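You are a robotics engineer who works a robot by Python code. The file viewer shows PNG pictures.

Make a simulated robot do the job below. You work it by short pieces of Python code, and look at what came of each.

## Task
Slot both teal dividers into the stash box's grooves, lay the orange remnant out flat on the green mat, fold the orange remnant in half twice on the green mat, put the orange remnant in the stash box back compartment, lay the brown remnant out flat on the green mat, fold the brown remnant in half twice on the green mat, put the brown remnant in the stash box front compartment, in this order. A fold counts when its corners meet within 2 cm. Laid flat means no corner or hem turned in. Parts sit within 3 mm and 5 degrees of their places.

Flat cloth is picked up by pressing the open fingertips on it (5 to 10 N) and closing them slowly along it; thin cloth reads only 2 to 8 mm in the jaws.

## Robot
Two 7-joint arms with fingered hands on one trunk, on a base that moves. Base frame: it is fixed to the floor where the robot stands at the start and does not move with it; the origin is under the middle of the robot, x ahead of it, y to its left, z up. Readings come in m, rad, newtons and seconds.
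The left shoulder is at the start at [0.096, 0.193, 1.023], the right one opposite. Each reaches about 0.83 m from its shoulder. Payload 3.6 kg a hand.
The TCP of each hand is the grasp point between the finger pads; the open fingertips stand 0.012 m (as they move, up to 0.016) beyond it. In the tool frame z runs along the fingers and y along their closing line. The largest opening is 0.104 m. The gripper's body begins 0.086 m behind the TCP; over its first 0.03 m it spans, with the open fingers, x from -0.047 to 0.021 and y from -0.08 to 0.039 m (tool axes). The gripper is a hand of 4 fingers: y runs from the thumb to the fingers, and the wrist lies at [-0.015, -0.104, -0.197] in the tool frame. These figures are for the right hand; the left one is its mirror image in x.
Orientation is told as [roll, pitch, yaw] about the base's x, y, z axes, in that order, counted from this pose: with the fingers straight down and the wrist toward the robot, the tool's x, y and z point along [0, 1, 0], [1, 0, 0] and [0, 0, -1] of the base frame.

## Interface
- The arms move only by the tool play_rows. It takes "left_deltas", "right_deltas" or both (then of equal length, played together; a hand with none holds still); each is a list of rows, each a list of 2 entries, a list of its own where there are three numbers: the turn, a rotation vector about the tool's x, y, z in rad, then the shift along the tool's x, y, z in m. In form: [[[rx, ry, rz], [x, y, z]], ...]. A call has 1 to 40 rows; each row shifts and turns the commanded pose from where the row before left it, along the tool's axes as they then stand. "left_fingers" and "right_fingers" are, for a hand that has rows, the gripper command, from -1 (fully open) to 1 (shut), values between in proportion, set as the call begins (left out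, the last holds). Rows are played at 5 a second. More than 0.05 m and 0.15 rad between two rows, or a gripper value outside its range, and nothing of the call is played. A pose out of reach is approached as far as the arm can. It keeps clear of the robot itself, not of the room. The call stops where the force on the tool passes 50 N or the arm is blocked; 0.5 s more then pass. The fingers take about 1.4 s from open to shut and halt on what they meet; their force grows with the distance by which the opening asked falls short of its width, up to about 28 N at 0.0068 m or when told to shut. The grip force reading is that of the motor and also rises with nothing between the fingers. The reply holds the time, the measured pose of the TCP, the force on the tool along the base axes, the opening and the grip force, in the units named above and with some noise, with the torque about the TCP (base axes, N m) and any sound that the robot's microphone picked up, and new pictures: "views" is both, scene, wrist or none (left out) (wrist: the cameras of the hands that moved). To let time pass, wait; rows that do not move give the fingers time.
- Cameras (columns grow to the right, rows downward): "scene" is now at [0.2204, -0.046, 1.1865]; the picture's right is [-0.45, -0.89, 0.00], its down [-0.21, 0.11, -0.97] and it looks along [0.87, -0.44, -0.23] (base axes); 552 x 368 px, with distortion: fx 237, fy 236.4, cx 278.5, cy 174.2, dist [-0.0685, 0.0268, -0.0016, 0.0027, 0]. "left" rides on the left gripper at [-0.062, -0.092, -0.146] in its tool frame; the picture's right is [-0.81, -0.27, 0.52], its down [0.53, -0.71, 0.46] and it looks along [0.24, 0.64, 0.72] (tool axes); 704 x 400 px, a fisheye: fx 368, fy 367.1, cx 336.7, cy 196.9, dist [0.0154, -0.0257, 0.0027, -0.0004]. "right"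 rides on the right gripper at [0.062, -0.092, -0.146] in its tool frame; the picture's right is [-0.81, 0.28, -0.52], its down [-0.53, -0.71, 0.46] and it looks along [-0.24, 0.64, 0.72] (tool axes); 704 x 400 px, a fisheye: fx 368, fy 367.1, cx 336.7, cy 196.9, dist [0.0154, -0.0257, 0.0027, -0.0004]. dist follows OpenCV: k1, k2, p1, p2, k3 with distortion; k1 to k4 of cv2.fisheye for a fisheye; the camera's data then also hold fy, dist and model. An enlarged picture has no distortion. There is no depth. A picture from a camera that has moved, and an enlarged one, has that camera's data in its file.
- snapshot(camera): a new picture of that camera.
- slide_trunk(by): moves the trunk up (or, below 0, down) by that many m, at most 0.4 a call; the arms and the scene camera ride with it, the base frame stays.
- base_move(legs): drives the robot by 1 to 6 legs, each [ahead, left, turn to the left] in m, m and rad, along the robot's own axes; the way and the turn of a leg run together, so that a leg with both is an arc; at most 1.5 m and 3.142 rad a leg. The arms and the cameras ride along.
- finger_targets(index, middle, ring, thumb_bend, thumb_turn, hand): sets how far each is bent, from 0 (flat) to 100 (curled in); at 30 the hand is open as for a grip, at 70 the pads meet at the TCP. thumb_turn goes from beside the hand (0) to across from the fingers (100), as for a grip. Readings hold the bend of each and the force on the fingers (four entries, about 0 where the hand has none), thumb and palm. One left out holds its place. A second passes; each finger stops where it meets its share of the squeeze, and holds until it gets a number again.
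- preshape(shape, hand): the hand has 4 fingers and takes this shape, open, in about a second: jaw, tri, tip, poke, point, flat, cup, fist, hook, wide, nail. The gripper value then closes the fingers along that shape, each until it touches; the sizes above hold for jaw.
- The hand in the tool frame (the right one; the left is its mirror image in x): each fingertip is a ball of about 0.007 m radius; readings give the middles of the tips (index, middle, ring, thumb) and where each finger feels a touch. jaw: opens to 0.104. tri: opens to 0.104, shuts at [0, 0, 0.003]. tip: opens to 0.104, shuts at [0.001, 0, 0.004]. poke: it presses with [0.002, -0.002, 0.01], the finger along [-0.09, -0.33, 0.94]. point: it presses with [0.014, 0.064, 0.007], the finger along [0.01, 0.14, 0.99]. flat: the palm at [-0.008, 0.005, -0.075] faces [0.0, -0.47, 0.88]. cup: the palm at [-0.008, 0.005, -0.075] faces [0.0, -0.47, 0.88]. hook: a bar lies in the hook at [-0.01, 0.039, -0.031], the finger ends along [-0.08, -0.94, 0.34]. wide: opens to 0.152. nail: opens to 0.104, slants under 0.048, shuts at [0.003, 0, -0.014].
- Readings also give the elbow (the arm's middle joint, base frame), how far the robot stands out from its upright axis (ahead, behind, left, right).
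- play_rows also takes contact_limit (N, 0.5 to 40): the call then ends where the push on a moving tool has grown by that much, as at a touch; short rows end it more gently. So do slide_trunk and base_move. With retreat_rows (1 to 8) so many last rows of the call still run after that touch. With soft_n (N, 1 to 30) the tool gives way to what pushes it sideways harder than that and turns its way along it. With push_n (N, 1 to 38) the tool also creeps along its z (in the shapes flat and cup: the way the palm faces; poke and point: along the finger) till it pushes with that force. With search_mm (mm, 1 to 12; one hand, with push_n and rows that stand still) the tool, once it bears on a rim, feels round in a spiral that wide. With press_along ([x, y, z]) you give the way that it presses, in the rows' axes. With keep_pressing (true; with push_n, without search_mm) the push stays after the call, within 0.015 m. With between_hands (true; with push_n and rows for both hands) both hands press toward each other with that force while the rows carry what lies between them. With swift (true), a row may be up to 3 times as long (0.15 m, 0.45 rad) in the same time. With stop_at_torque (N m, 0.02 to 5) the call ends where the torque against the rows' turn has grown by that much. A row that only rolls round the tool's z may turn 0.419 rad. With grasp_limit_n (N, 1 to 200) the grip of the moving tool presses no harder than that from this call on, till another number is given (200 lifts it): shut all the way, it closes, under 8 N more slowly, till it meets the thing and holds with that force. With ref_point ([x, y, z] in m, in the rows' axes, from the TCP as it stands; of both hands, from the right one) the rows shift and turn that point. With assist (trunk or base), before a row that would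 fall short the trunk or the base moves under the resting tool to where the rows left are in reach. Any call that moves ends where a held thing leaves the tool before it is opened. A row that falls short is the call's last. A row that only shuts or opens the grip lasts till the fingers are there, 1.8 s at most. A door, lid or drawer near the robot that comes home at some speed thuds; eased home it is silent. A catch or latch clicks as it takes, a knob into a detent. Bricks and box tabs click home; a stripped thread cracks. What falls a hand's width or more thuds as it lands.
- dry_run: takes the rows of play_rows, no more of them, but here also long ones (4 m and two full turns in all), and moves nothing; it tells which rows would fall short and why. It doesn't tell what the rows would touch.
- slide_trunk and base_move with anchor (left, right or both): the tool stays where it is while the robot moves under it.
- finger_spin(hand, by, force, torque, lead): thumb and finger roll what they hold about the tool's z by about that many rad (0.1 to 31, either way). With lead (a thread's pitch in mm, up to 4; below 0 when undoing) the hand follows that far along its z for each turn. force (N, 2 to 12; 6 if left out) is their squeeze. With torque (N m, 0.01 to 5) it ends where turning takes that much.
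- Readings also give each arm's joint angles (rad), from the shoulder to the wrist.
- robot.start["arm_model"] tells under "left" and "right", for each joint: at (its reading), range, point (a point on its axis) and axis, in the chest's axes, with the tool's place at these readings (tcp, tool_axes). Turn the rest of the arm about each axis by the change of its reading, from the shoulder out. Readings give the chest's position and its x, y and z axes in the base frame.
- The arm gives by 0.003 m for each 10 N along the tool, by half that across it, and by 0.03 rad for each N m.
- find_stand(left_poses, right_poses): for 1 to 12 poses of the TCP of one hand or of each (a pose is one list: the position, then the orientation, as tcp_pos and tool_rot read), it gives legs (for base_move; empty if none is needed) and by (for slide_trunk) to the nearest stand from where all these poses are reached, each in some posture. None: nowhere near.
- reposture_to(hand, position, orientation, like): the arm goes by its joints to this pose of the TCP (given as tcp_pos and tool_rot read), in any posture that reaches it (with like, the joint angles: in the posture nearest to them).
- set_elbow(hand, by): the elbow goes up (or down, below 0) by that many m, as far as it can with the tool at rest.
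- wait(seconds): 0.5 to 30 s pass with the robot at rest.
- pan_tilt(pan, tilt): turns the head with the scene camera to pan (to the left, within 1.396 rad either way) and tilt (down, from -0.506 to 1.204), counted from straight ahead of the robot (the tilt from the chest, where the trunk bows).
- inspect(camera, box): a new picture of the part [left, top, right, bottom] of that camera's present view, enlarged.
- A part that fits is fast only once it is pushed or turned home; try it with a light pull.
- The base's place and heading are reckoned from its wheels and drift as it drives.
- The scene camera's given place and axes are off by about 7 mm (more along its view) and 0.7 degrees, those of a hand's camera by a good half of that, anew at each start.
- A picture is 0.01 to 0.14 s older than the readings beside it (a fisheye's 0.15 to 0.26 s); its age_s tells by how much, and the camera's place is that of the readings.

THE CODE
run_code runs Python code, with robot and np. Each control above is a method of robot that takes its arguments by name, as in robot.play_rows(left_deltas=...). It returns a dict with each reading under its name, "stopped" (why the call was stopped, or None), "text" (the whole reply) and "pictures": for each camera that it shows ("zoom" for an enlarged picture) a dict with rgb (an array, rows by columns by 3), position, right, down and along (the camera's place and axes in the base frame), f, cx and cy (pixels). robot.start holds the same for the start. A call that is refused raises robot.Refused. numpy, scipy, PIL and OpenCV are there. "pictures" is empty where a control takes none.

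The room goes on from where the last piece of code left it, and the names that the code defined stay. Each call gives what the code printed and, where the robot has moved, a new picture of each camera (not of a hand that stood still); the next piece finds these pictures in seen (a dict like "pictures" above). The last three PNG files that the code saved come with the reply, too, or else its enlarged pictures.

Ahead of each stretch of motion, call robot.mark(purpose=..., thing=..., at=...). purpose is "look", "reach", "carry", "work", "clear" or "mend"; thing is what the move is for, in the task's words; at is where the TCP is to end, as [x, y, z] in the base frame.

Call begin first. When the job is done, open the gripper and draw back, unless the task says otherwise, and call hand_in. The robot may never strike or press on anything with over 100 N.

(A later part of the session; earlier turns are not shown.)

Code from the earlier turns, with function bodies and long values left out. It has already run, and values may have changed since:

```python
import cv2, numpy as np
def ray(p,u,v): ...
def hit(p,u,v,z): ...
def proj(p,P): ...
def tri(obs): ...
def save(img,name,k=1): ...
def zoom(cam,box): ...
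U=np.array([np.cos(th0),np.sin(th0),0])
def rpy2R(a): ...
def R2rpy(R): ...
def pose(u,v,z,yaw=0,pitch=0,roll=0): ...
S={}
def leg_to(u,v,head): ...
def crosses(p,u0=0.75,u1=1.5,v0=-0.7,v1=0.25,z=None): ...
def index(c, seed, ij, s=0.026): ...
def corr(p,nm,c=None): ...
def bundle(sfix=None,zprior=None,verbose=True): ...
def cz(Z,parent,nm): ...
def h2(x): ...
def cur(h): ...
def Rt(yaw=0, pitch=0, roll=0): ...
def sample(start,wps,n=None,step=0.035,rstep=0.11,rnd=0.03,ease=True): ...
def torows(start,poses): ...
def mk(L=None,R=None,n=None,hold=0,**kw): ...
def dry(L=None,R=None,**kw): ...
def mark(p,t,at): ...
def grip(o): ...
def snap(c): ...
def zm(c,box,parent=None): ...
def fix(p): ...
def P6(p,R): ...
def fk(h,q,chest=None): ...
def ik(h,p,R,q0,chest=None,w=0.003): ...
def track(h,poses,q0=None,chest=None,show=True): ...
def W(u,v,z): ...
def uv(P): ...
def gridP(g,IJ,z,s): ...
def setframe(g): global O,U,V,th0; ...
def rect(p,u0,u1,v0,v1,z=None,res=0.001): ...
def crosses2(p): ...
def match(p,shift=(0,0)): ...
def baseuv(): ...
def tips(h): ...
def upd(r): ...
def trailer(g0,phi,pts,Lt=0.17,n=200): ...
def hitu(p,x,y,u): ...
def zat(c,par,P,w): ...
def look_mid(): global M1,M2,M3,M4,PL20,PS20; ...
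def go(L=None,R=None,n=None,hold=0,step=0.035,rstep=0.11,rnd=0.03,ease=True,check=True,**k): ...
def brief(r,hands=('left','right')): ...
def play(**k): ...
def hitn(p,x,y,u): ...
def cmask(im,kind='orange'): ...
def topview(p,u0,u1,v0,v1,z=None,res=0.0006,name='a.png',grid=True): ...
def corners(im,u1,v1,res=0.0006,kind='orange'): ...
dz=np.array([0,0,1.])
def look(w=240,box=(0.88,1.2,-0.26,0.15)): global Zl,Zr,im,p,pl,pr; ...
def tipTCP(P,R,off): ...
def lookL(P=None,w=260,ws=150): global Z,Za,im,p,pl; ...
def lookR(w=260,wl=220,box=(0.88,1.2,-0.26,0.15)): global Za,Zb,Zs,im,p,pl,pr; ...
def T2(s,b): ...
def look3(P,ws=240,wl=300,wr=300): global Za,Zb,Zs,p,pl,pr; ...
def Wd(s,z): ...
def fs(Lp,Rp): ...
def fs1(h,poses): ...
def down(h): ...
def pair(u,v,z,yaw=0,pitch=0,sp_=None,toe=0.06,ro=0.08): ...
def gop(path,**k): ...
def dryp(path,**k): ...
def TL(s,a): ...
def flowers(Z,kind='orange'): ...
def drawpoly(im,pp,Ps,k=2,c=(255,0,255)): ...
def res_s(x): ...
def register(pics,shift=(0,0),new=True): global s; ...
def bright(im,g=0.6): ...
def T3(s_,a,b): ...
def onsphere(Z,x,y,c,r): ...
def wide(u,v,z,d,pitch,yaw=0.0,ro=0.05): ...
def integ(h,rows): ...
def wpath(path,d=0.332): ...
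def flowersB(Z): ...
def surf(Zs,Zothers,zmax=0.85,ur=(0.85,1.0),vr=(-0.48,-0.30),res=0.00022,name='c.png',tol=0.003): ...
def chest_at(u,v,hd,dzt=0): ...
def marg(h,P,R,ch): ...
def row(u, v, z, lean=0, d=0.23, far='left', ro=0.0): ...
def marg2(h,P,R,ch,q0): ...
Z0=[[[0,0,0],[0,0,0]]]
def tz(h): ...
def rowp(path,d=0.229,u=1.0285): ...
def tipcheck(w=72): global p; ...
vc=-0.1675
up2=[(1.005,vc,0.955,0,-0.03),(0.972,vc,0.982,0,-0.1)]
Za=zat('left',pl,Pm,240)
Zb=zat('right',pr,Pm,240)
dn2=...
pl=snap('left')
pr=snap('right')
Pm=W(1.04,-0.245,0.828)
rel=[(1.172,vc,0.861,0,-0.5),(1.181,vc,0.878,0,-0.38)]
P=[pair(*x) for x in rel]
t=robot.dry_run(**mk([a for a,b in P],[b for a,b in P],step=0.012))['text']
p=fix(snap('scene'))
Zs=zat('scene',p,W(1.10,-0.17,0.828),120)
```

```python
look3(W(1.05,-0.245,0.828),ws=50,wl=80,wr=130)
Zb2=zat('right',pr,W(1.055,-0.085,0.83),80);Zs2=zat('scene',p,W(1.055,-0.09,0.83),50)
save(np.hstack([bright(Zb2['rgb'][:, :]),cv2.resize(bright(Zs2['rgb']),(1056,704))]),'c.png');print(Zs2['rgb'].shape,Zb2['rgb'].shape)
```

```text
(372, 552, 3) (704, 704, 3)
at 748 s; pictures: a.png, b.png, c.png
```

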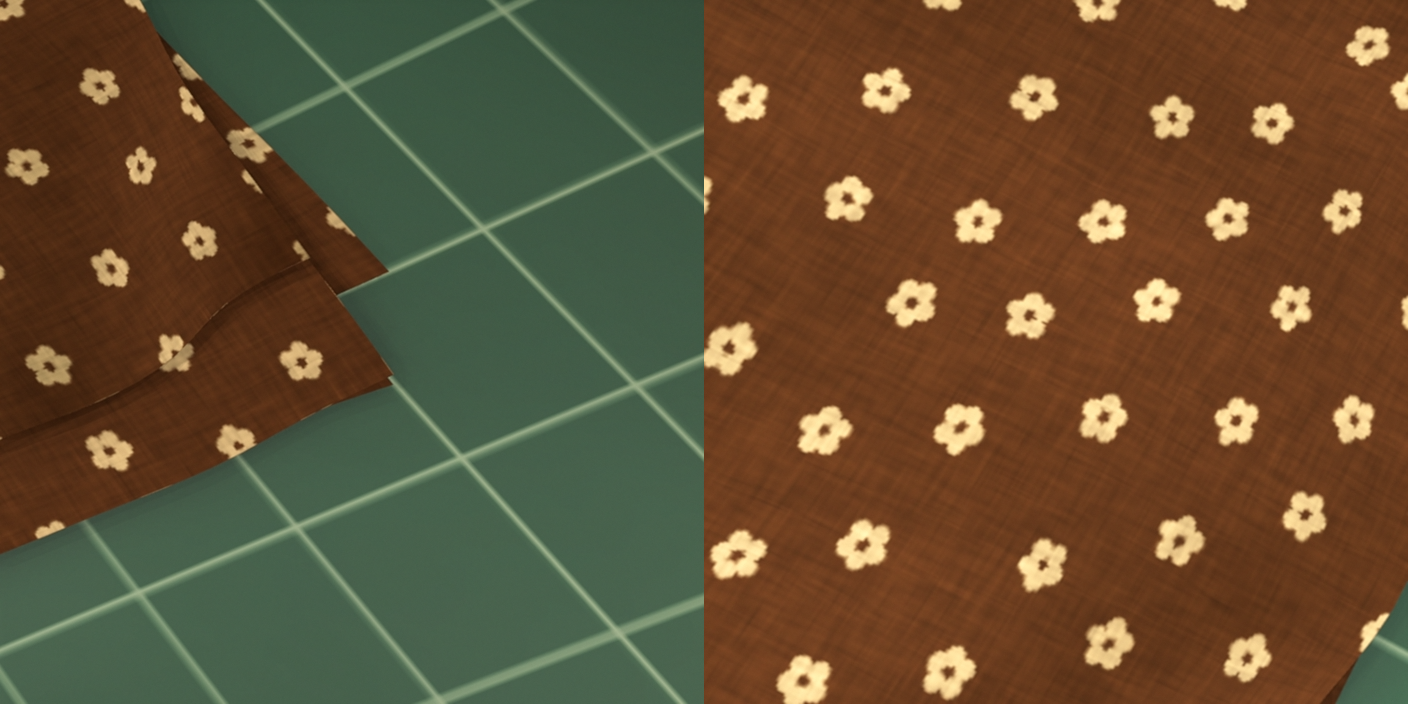

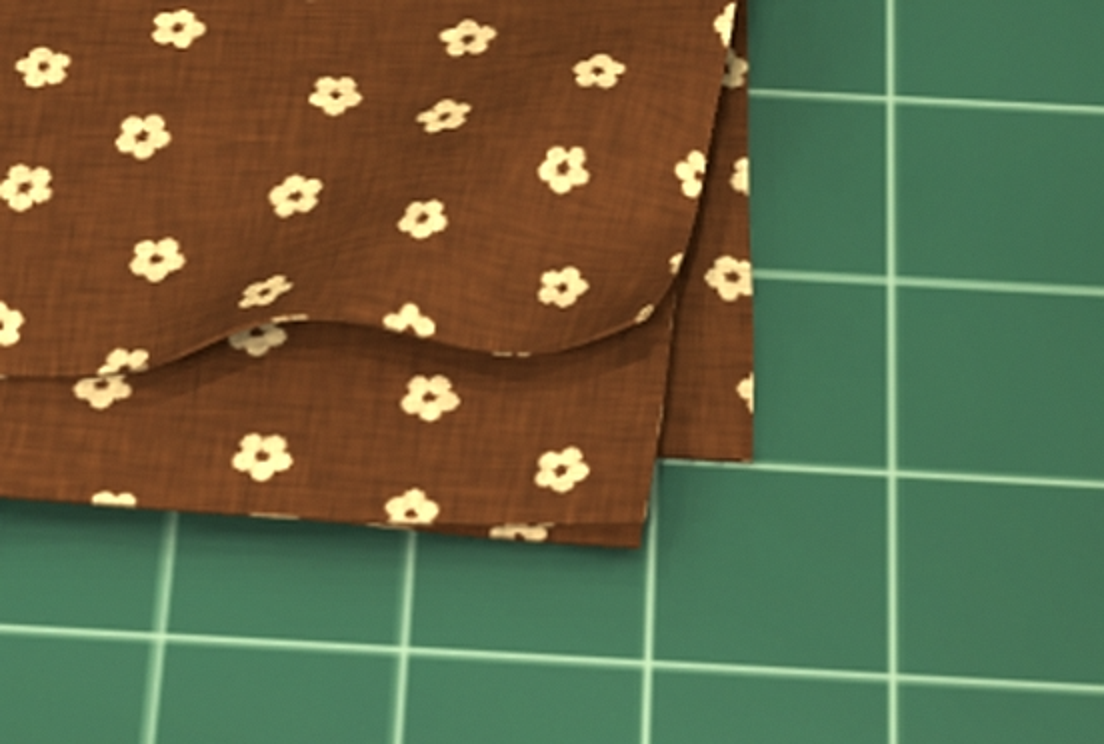

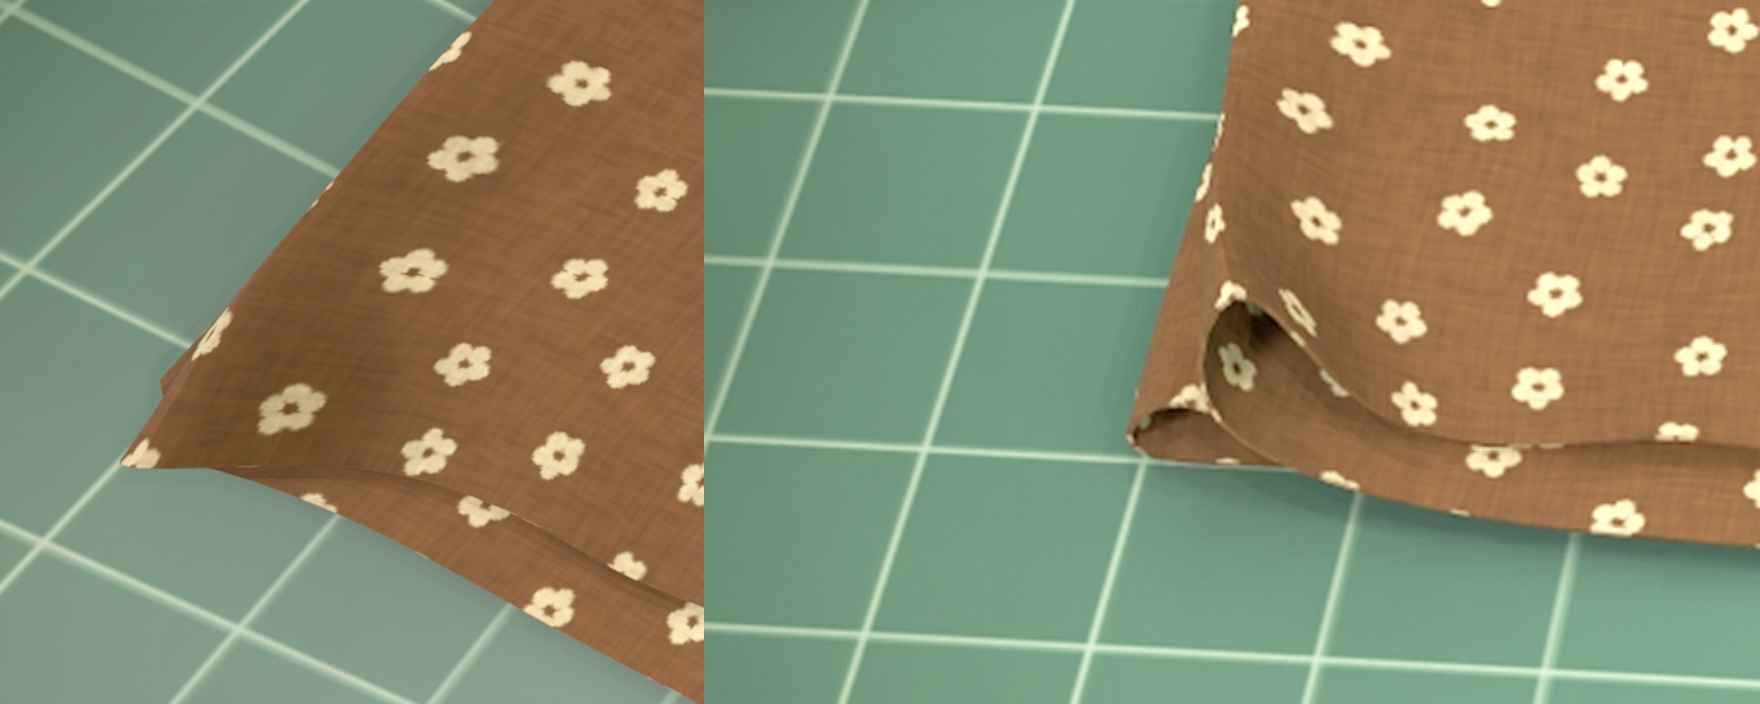

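```python
C={'No':TL((653,314),(309,259)),'Ni':TL((646,519),(393,376)),'Fi':TL((640,547),(393,384)),'Fo':TL((753,460),(388,271))}
for k,v in C.items(): print(k,v)
import itertools
def spread(C):
    for a,b in itertools.combinations(C,2):
        d=C[a][0]-C[b][0];print(a,b,'3D %.1f plan %.1f'%(1000*np.linalg.norm(d),1000*np.linalg.norm(d[:2])))
spread(C)
def sc(x,y): return ((x-704+0.5)*552/1056-0.5,(y+0.5)*372/704-0.5)
for nm,s_,b in (('top crease',(1237,299),(122,463)),('bottom crease',(1130,437),(160,385))):
    X,e=tri([(Zs2,*sc(*s_)),(Zb2,*b)]);print(nm,uv(X),e)
pl=snap('left');pr=snap('right');p=snap('scene');Pm=W(1.11,-0.17,0.83)
Zs3=zat('scene',p,Pm,120);Za3=zat('left',pl,Pm,330);Zb3=zat('right',pr,Pm,330)
pts=surf(Zs3,[Za3,Zb3],zmax=0.86,ur=(1.01,1.2),vr=(-0.28,-0.06),res=0.0002,tol=0.004)
```

```text
No (array([ 1.0565, -0.2529,  0.8315]), [0.0011, 0.0011])
Ni (array([ 1.0353, -0.2531,  0.8244]), [0.0008, 0.0008])
Fi (array([ 1.0333, -0.2529,  0.8223]), [0.0005, 0.0005])
Fo (array([ 1.046 , -0.2648,  0.8206]), [0.0005, 0.0005])
No Ni 3D 22.4 plan 21.2
No Fi 3D 25.0 plan 23.2
No Fo 3D 19.3 plan 15.9
Ni Fi 3D 2.9 plan 2.0
Ni Fo 3D 16.3 plan 15.9
Fi Fo 3D 17.5 plan 17.4
top crease [ 1.0479 -0.0931  0.8526] [0.0003, 0.0003]
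bottom crease [ 1.045  -0.0782  0.8287] [0.0006, 0.0006]
at 748 s; pictures: c.png
```

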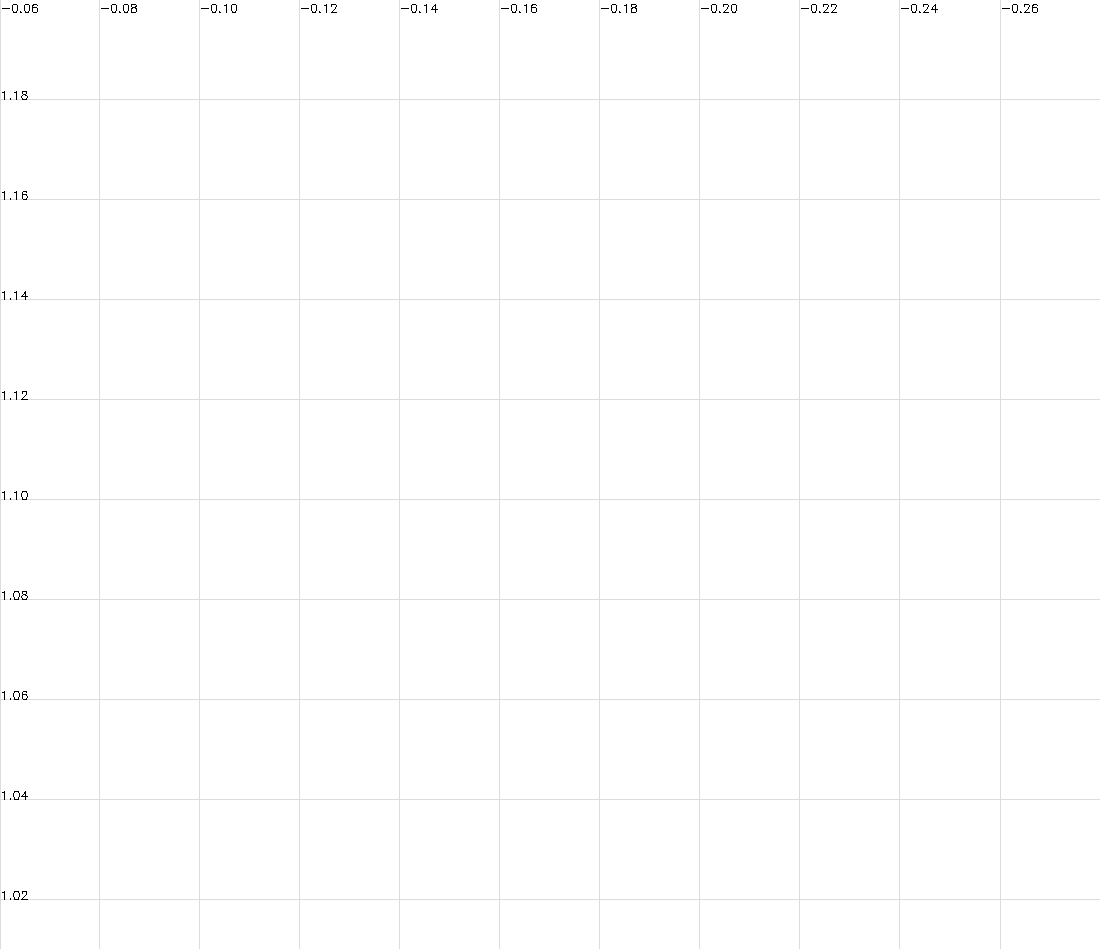

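```python
RLp=Rt(-0.9,-0.25,0);RRw=Rt(0.6,-0.25,0)
def offFing(h): return (np.array(S[h+'_fingertips'][0])+np.array(S[h+'_fingertips'][1]))/2
oFL,oFR=offFing('left'),offFing('right');print(oFL,oFR)
L=[(tipTCP(W(1.12,-0.112,0.880),Rt(-0.5,-0.3,0),oFL),Rt(-0.5,-0.3,0)),(tipTCP(W(1.066,-0.118,0.870),RLp,oFL),RLp),(tipTCP(W(1.064,-0.113,0.850),RLp,oFL),RLp)]
R=[(tipTCP(W(1.13,-0.235,0.875),Rt(0.35,-0.3,0.04),oFR),Rt(0.35,-0.3,0.04)),(tipTCP(W(1.097,-0.224,0.86),RRw,oFR),RRw),(tipTCP(W(1.094,-0.224,0.848),RRw,oFR),RRw)]
print(robot.dry_run(**mk(L,R))['text'][:300])
mark('mend','brown remnant',L[-1][0])
r=go(L,R,rnd=0.008,hold=1);tips('left');tips('right')
mark('mend','brown remnant',tipTCP(W(1.063,-0.096,0.834),RLp,oFL))
r=go(L=[(tipTCP(W(1.063,-0.098,0.840),RLp,oFL),RLp),(tipTCP(W(1.063,-0.096,0.834),RLp,oFL),RLp)],n=5,rnd=0.003,contact_limit=3)
r=play(left_deltas=Z0*5,push_n=4,press_along=down('left'),keep_pressing=True);tips('left')
p=fix(snap('scene'));Zs=zat('scene',p,W(1.08,-0.17,0.828),120);save(Zs['rgb'],'b.png',2)
pl=snap('left');Za=zat('left',pl,W(1.07,-0.235,0.83),160);pr=snap('right');Zb=zat('right',pr,W(1.06,-0.10,0.83),160);save(np.hstack([bright(Za['rgb']),bright(Zb['rgb'])]),'a.png')
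```

```text
[-0.0006  0.0165  0.0039] [-0.0001  0.0158  0.0043]
every row is in reach
left fingertips at the last pose, as now bent (base frame): [[0.827, -0.666, 0.851], [0.845, -0.665, 0.851], [0.86, -0.655, 0.915], [0.832, -0.634, 0.86]]
right fingertips at the last pose, as now bent (base frame): [[0.801, -0.766, 0.847], [0.802, -0.784, 0.847], [0.795, -0.8,
t 750.5 stopped None
left [ 1.0549 -0.1004  0.8592] F [0.3, 0.3, 0.3] open 0.0184 gf 0.0 ff [0.0, 0.1, 0.1, 0.1, 0.0, 0.0] elb [0.83 0.15 1.04] q [ 1.41  0.76 -1.01  1.78  1.16 -1.34 -0.05]
right [ 1.081  -0.232   0.8549] F [0.0, 1.0, -0.7] open 0.0187 gf 0.1 ff [0.1, 0.0, 0.1, 0.1, 0.0, 0.1] elb [ 0.91 -0.53  1.09] q [ 1.77  0.39 -1.5   1.58  1.07 -1.2   0.64]
>> ['stops so far: 1, the hardest at 62 N']
tips uv [[1.0563, -0.1177, 0.8515], [1.0715, -0.1074, 0.8513], [1.0786, -0.0907, 0.9153], [1.0444, -0.0876, 0.8604]]
tips uv [[1.0884, -0.2169, 0.8469], [1.0974, -0.2313, 0.8469], [1.1012, -0.2491, 0.9102], [1.0674, -0.2415, 0.8565]]
t 752.0 stopped None
left [ 1.0541 -0.0844  0.8406] F [1.0, 0.0, -0.1] open 0.0184 gf 0.1 ff [0.0, 0.0, 0.1, 0.1, 0.1, 0.0] elb [0.82 0.16 1.04] q [ 1.37  0.79 -1.    1.76  1.16 -1.29 -0.1 ]
>> ['stops so far: 1, the hardest at 62 N']
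t 753.3 stopped None
left [ 1.0557 -0.0835  0.8363] F [-0.3, -0.3, 2.8] open 0.0181 gf 0.0 ff [0.0, 0.0, 0.0, 0.0, 0.0, 0.1] elb [0.81 0.15 1.04] q [ 1.36  0.79 -1.    1.75  1.16 -1.28 -0.1 ]
>> ['stops so far: 1, the hardest at 62 N']
tips uv [[1.057, -0.0995, 0.8282], [1.0718, -0.0893, 0.8289], [1.0793, -0.0735, 0.8924], [1.0452, -0.0707, 0.8375]]
at 753 s; pictures: scene, right, left, b.png, a.png
```

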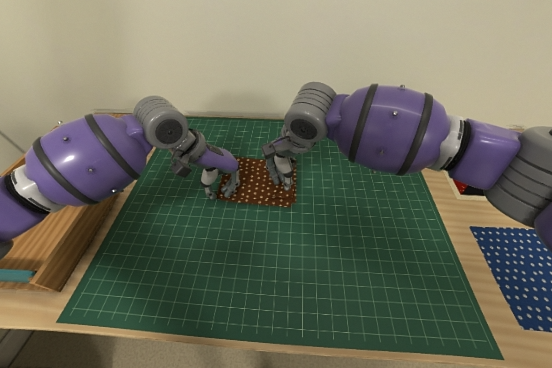

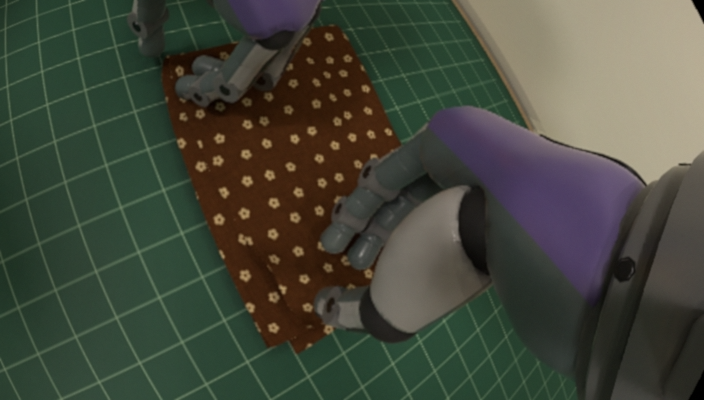

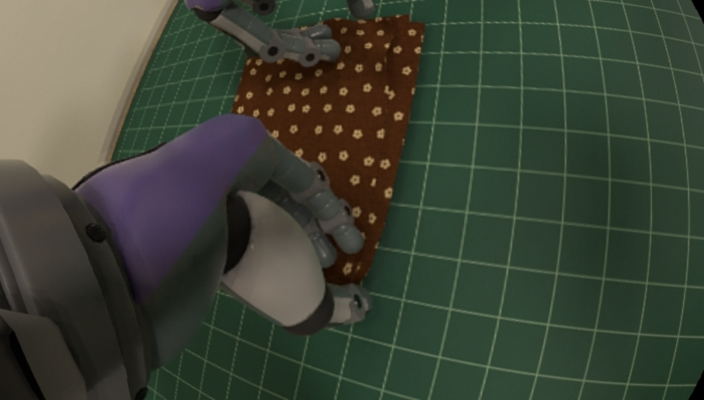

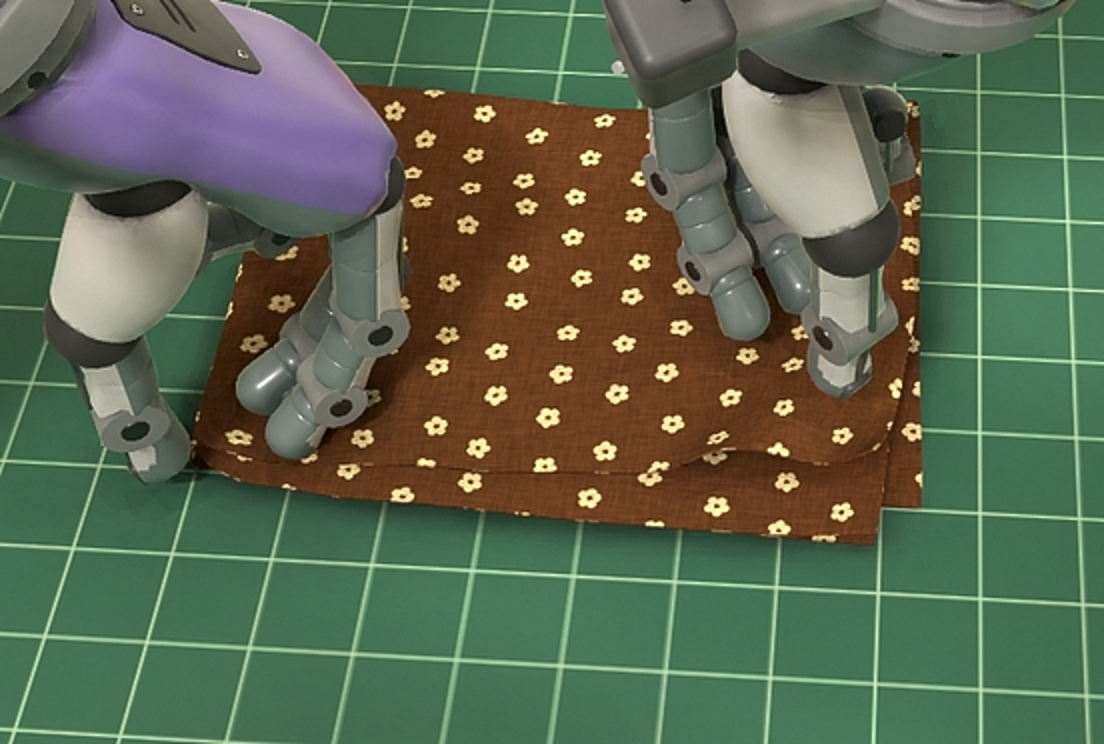

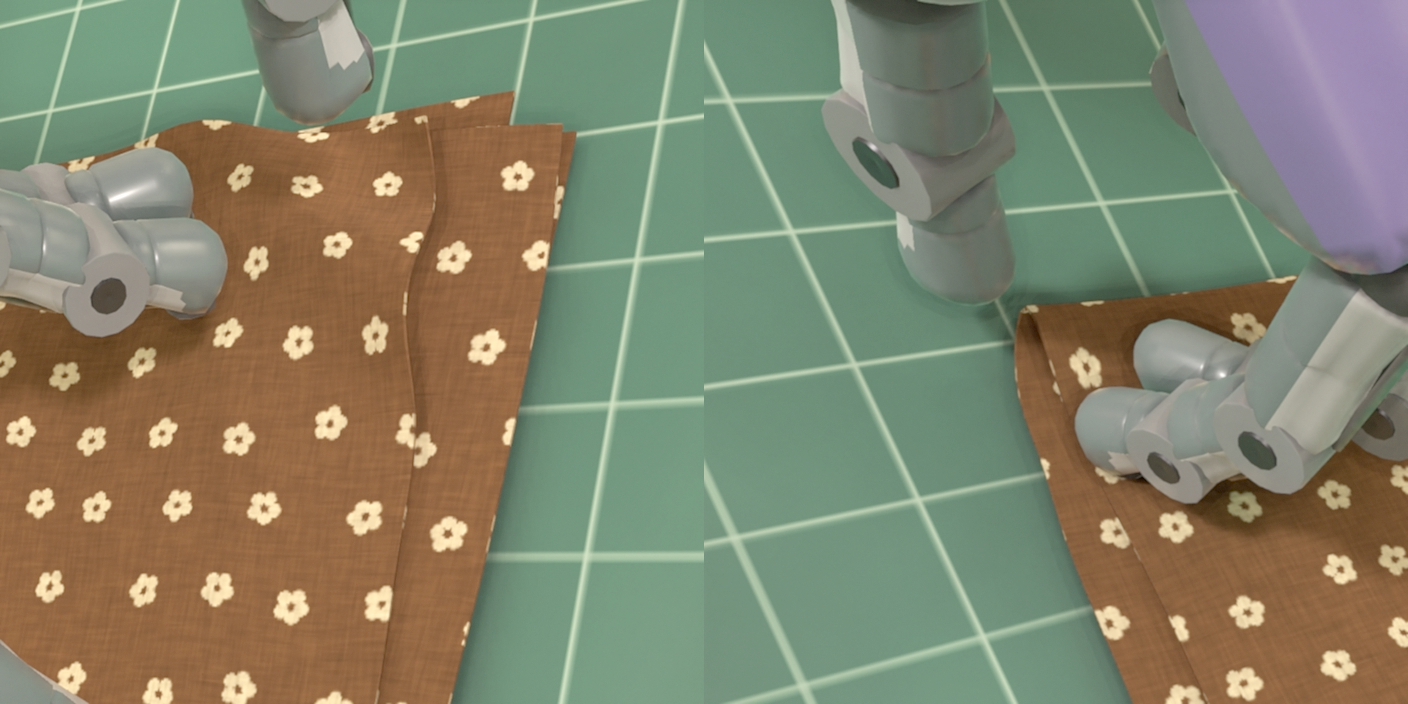

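```python
def lookc():
    global p,pl,pr,Za,Zb,Zs
    p=fix(snap('scene'));Zs=zat('scene',p,W(1.06,-0.235,0.828),60);save(Zs['rgb'],'b.png',2)
    pl=snap('left');Za=zat('left',pl,W(1.06,-0.24,0.83),130);pr=snap('right');Zb=zat('right',pr,W(1.055,-0.24,0.83),160);save(np.hstack([bright(Za['rgb']),bright(Zb['rgb'])]),'a.png')
mark('mend','brown remnant',tipTCP(W(1.075,-0.231,0.834),RRw,oFR))
r=go(R=[(tipTCP(W(1.094,-0.222,0.8345),RRw,oFR),RRw),(tipTCP(W(1.076,-0.230,0.834),RRw,oFR),RRw)],n=8,rnd=0.002,contact_limit=2);tips('right')
lookc()
```

```text
t 755.5 stopped None
right [ 1.0654 -0.2364  0.8419] F [-0.1, -0.2, 0.1] open 0.0187 gf 0.0 ff [0.0, 0.0, 0.0, 0.0, 0.0, 0.0] elb [ 0.91 -0.54  1.09] q [ 1.75  0.43 -1.54  1.64  1.05 -1.18  0.66]
>> ['stops so far: 1, the hardest at 62 N']
tips uv [[1.0724, -0.2213, 0.8338], [1.0817, -0.2355, 0.8337], [1.0863, -0.2533, 0.897], [1.0519, -0.2461, 0.8436]]
at 756 s; pictures: scene, right, b.png, a.png
```

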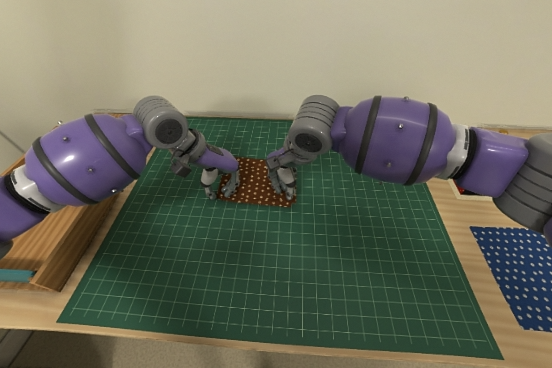

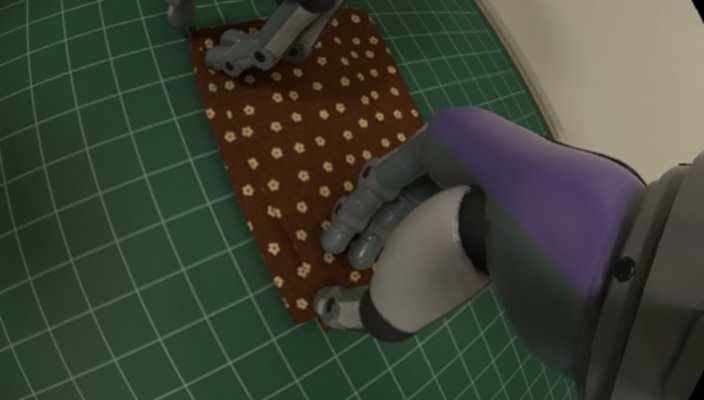

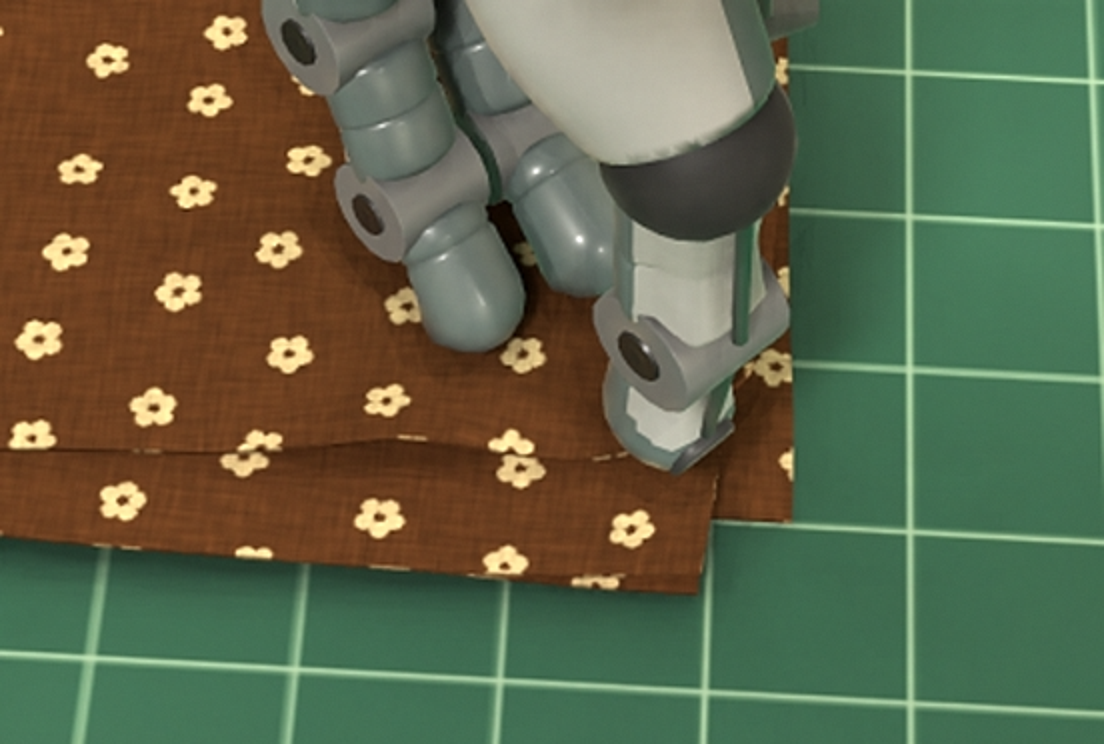

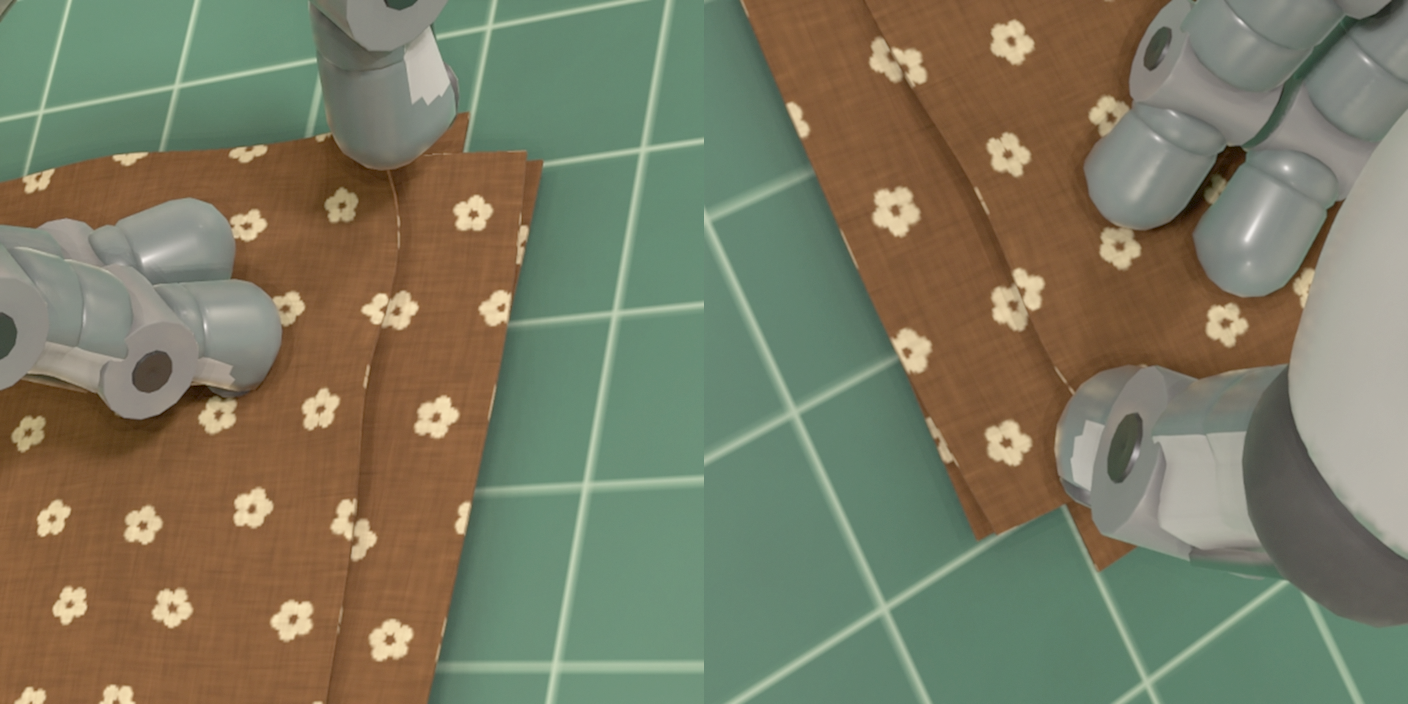

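```python
def ft(h,off): P_,R_=cur(h);return uv(P_+R_@off)
r=go(R=[(tipTCP(W(1.0755,-0.229,0.8324),RRw,oFR),RRw),(tipTCP(W(1.066,-0.231,0.8324),RRw,oFR),RRw)],n=6,rnd=0.001,contact_limit=2);tips('right')
lookc()
```

```text
t 757.2 stopped None
right [ 1.0534 -0.2398  0.8412] F [-0.6, -0.1, 0.8] open 0.0187 gf 0.1 ff [0.1, 0.1, 0.0, 0.0, 0.0, 0.1] elb [ 0.9  -0.54  1.08] q [ 1.74  0.45 -1.54  1.7   1.03 -1.19  0.71]
>> ['stops so far: 1, the hardest at 62 N']
tips uv [[1.0606, -0.2247, 0.8332], [1.0698, -0.239, 0.833], [1.0743, -0.2568, 0.8963], [1.0399, -0.2494, 0.8429]]
at 757 s; pictures: scene, right, b.png, a.png
```

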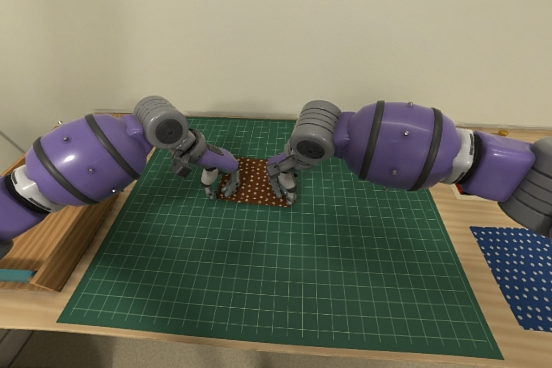

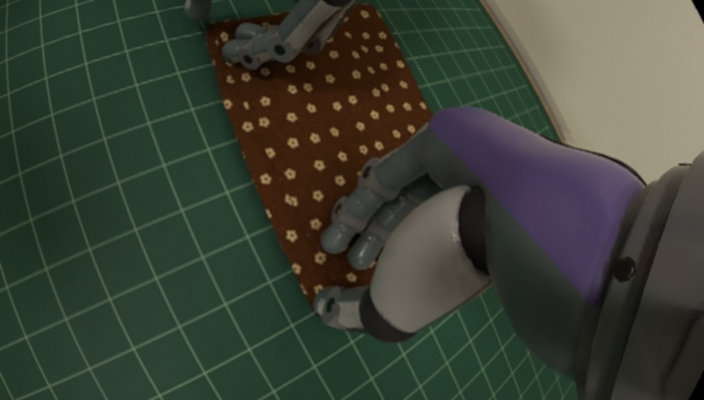

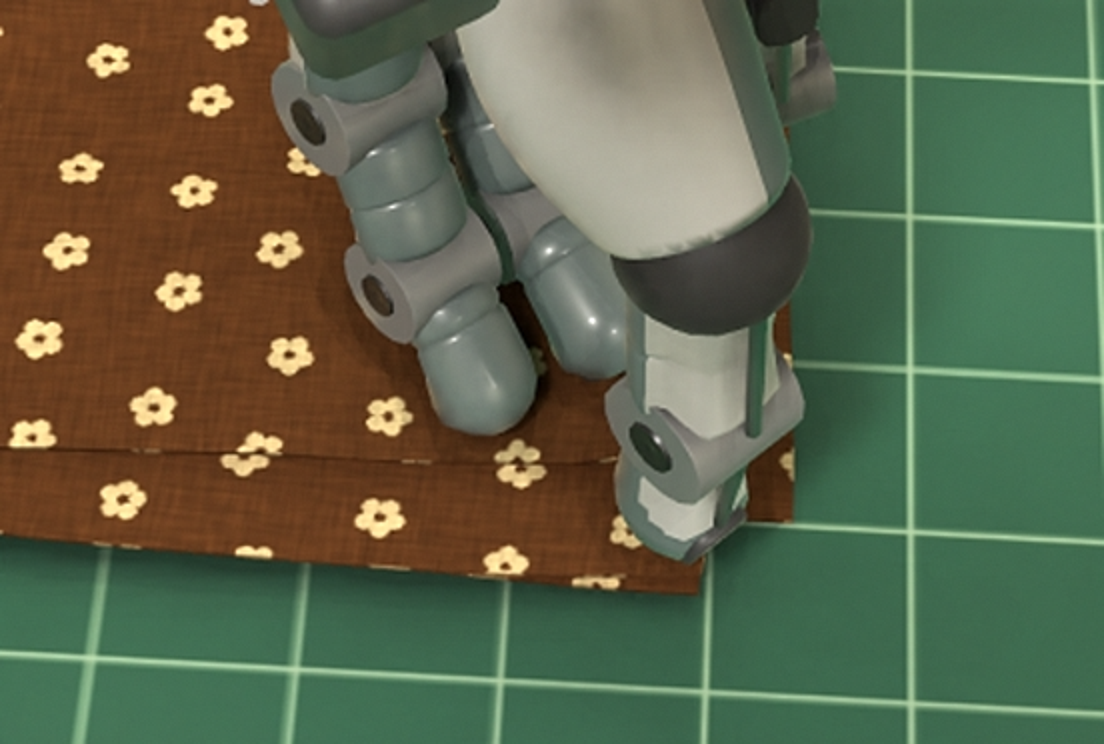

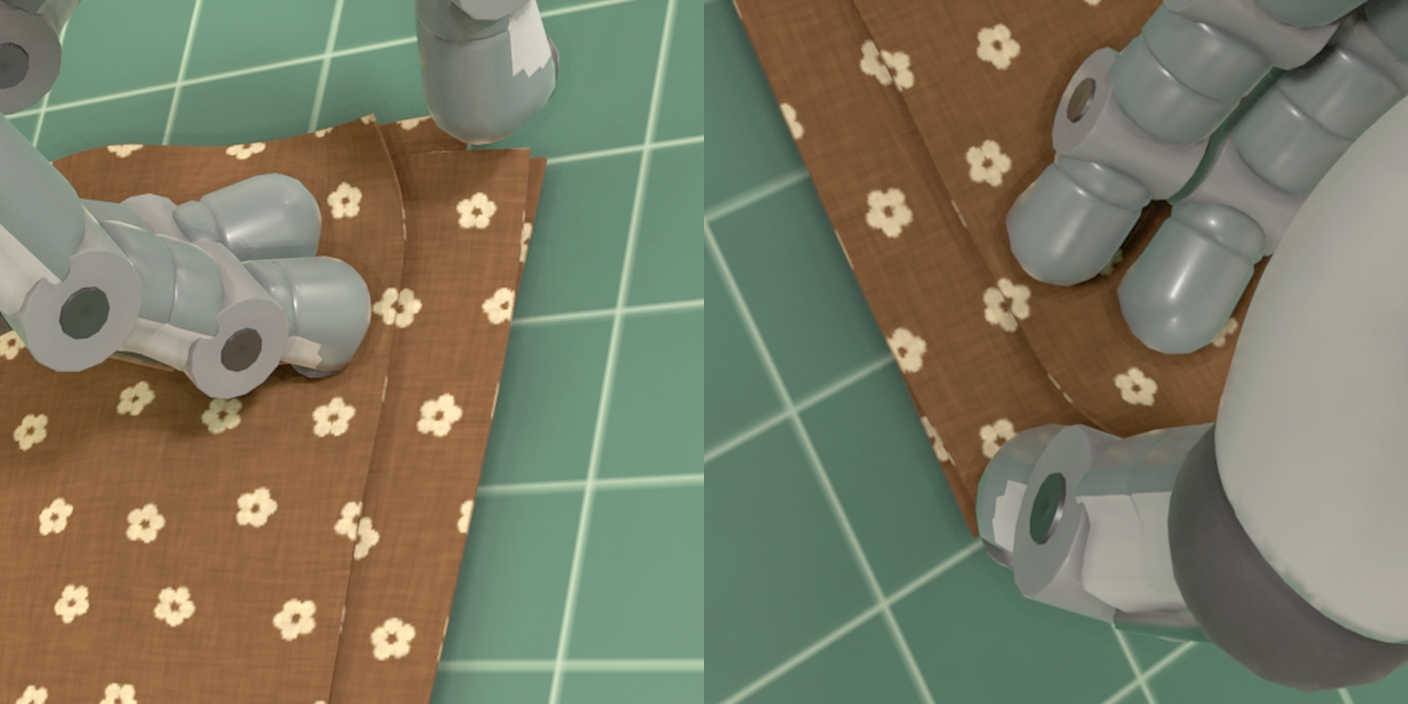

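```python
f0=ft('right',oFR)
r=go(R=[(tipTCP(W(f0[0],f0[1],0.8308),RRw,oFR),RRw),(tipTCP(W(f0[0]-0.007,f0[1]-0.0005,0.8308),RRw,oFR),RRw)],n=6,rnd=0.0005,contact_limit=3);tips('right')
lookc()
```

```text
t 758.9 stopped None
right [ 1.0472 -0.2403  0.8383] F [1.3, -0.2, 1.8] open 0.0187 gf 0.1 ff [0.1, 0.0, 0.1, 0.0, 0.0, 0.1] elb [ 0.9  -0.55  1.08] q [ 1.74  0.46 -1.54  1.73  1.   -1.2   0.74]
>> ['stops so far: 1, the hardest at 62 N']
tips uv [[1.0544, -0.2253, 0.8302], [1.0636, -0.2396, 0.8303], [1.0674, -0.257, 0.8938], [1.0336, -0.2499, 0.8399]]
at 759 s; pictures: scene, right, b.png, a.png
```

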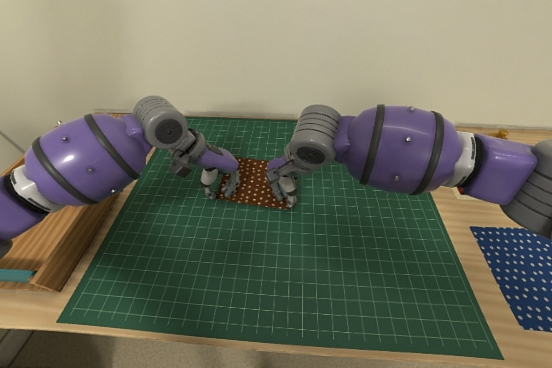

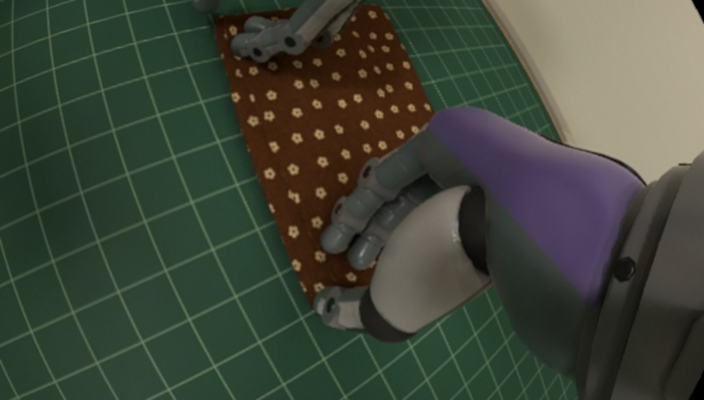

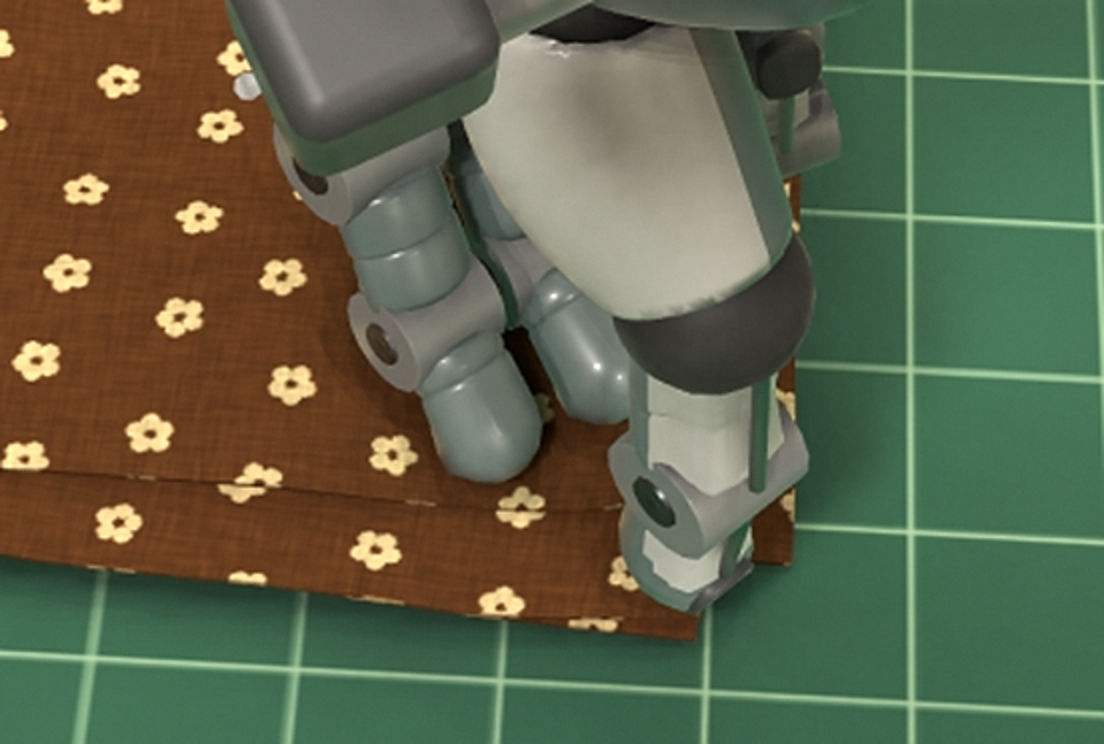

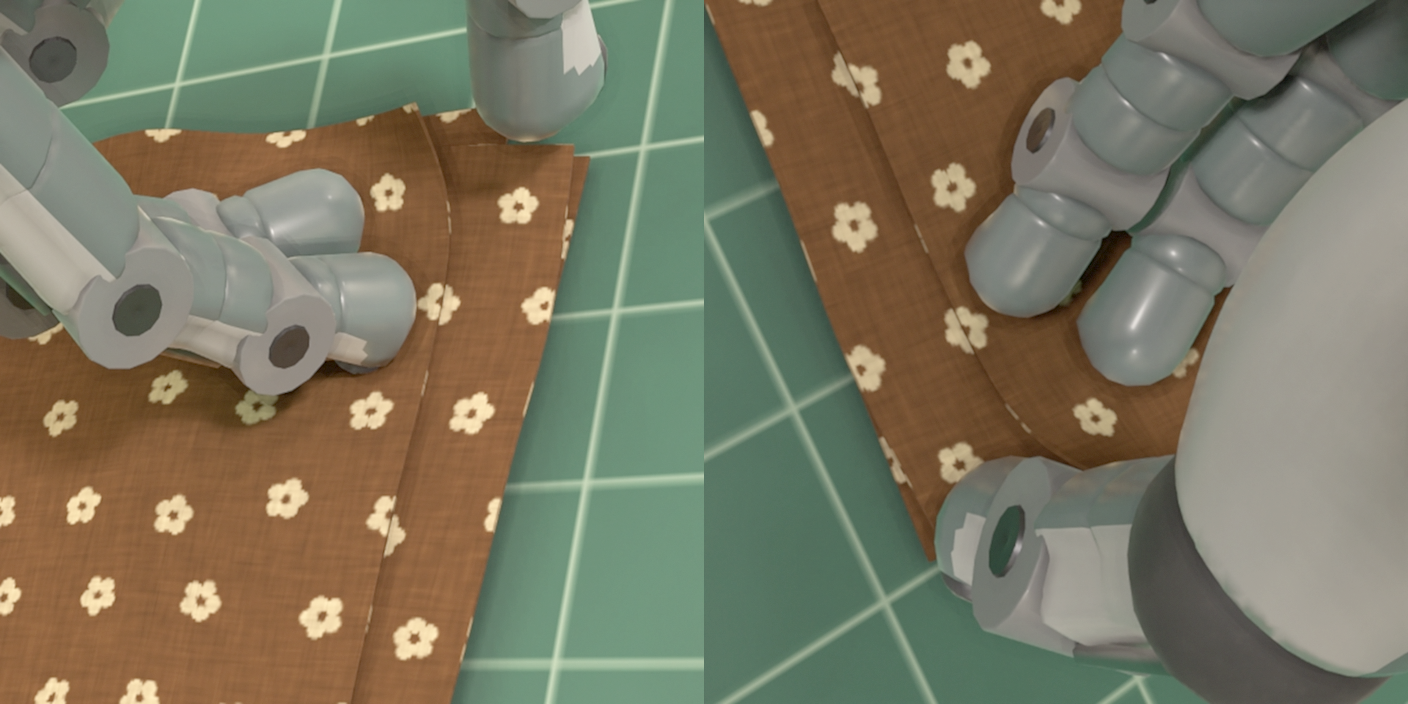

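```python
f0=ft('right',oFR)
RRw2=Rt(0.3,-0.25,0)
mark('mend','brown remnant',tipTCP(W(1.125,-0.238,0.834),RRw2,oFR))
r=go(R=[(tipTCP(W(f0[0],f0[1],0.845),RRw,oFR),RRw),(tipTCP(W(1.125,-0.238,0.846),RRw2,oFR),RRw2),(tipTCP(W(1.122,-0.238,0.8345),RRw2,oFR),RRw2)],rnd=0.005,step=0.02,hold=1);tips('right')
def strip():
    global p
    p=fix(snap('scene'));Z=zat('scene',p,W(1.06,-0.215,0.826),80);return rect(Z,1.015,1.075,-0.28,-0.14,0.825,0.00015)
S0=strip();save(S0,'c.png')
def slide(h,d,n):
    R_=cur(h)[1];return [[[0,0,0],[float(x) for x in R_.T@(np.array(d)/n)]]]*n
ims=[S0]
r=play(right_deltas=slide('right',-0.02*U-0.0012*dz,5));print(ft('right',oFR));ims.append(strip())
save(np.vstack(ims),'c.png')
```

```text
t 760.7 stopped None
right [ 1.1085 -0.2409  0.8409] F [0.3, 1.0, -0.3] open 0.0187 gf 0.1 ff [0.0, 0.0, 0.0, 0.0, 0.0, 0.0] elb [ 0.92 -0.52  1.09] q [ 1.75  0.36 -1.51  1.48  0.99 -1.24  0.89]
>> ['stops so far: 1, the hardest at 62 N']
tips uv [[1.1199, -0.2286, 0.8329], [1.1243, -0.245, 0.8327], [1.1232, -0.2637, 0.8959], [1.0927, -0.246, 0.8426]]
t 762.3 stopped None
right [ 1.0885 -0.2414  0.8402] F [0.1, 0.7, -0.6] open 0.0187 gf 0.0 ff [0.0, 0.0, 0.1, 0.0, 0.1, 0.1] elb [ 0.91 -0.53  1.08] q [ 1.74  0.39 -1.51  1.57  0.96 -1.26  0.95]
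>> ['stops so far: 1, the hardest at 62 N']
[ 1.1021 -0.2373  0.8322]
at 762 s; pictures: scene, right, c.png
```

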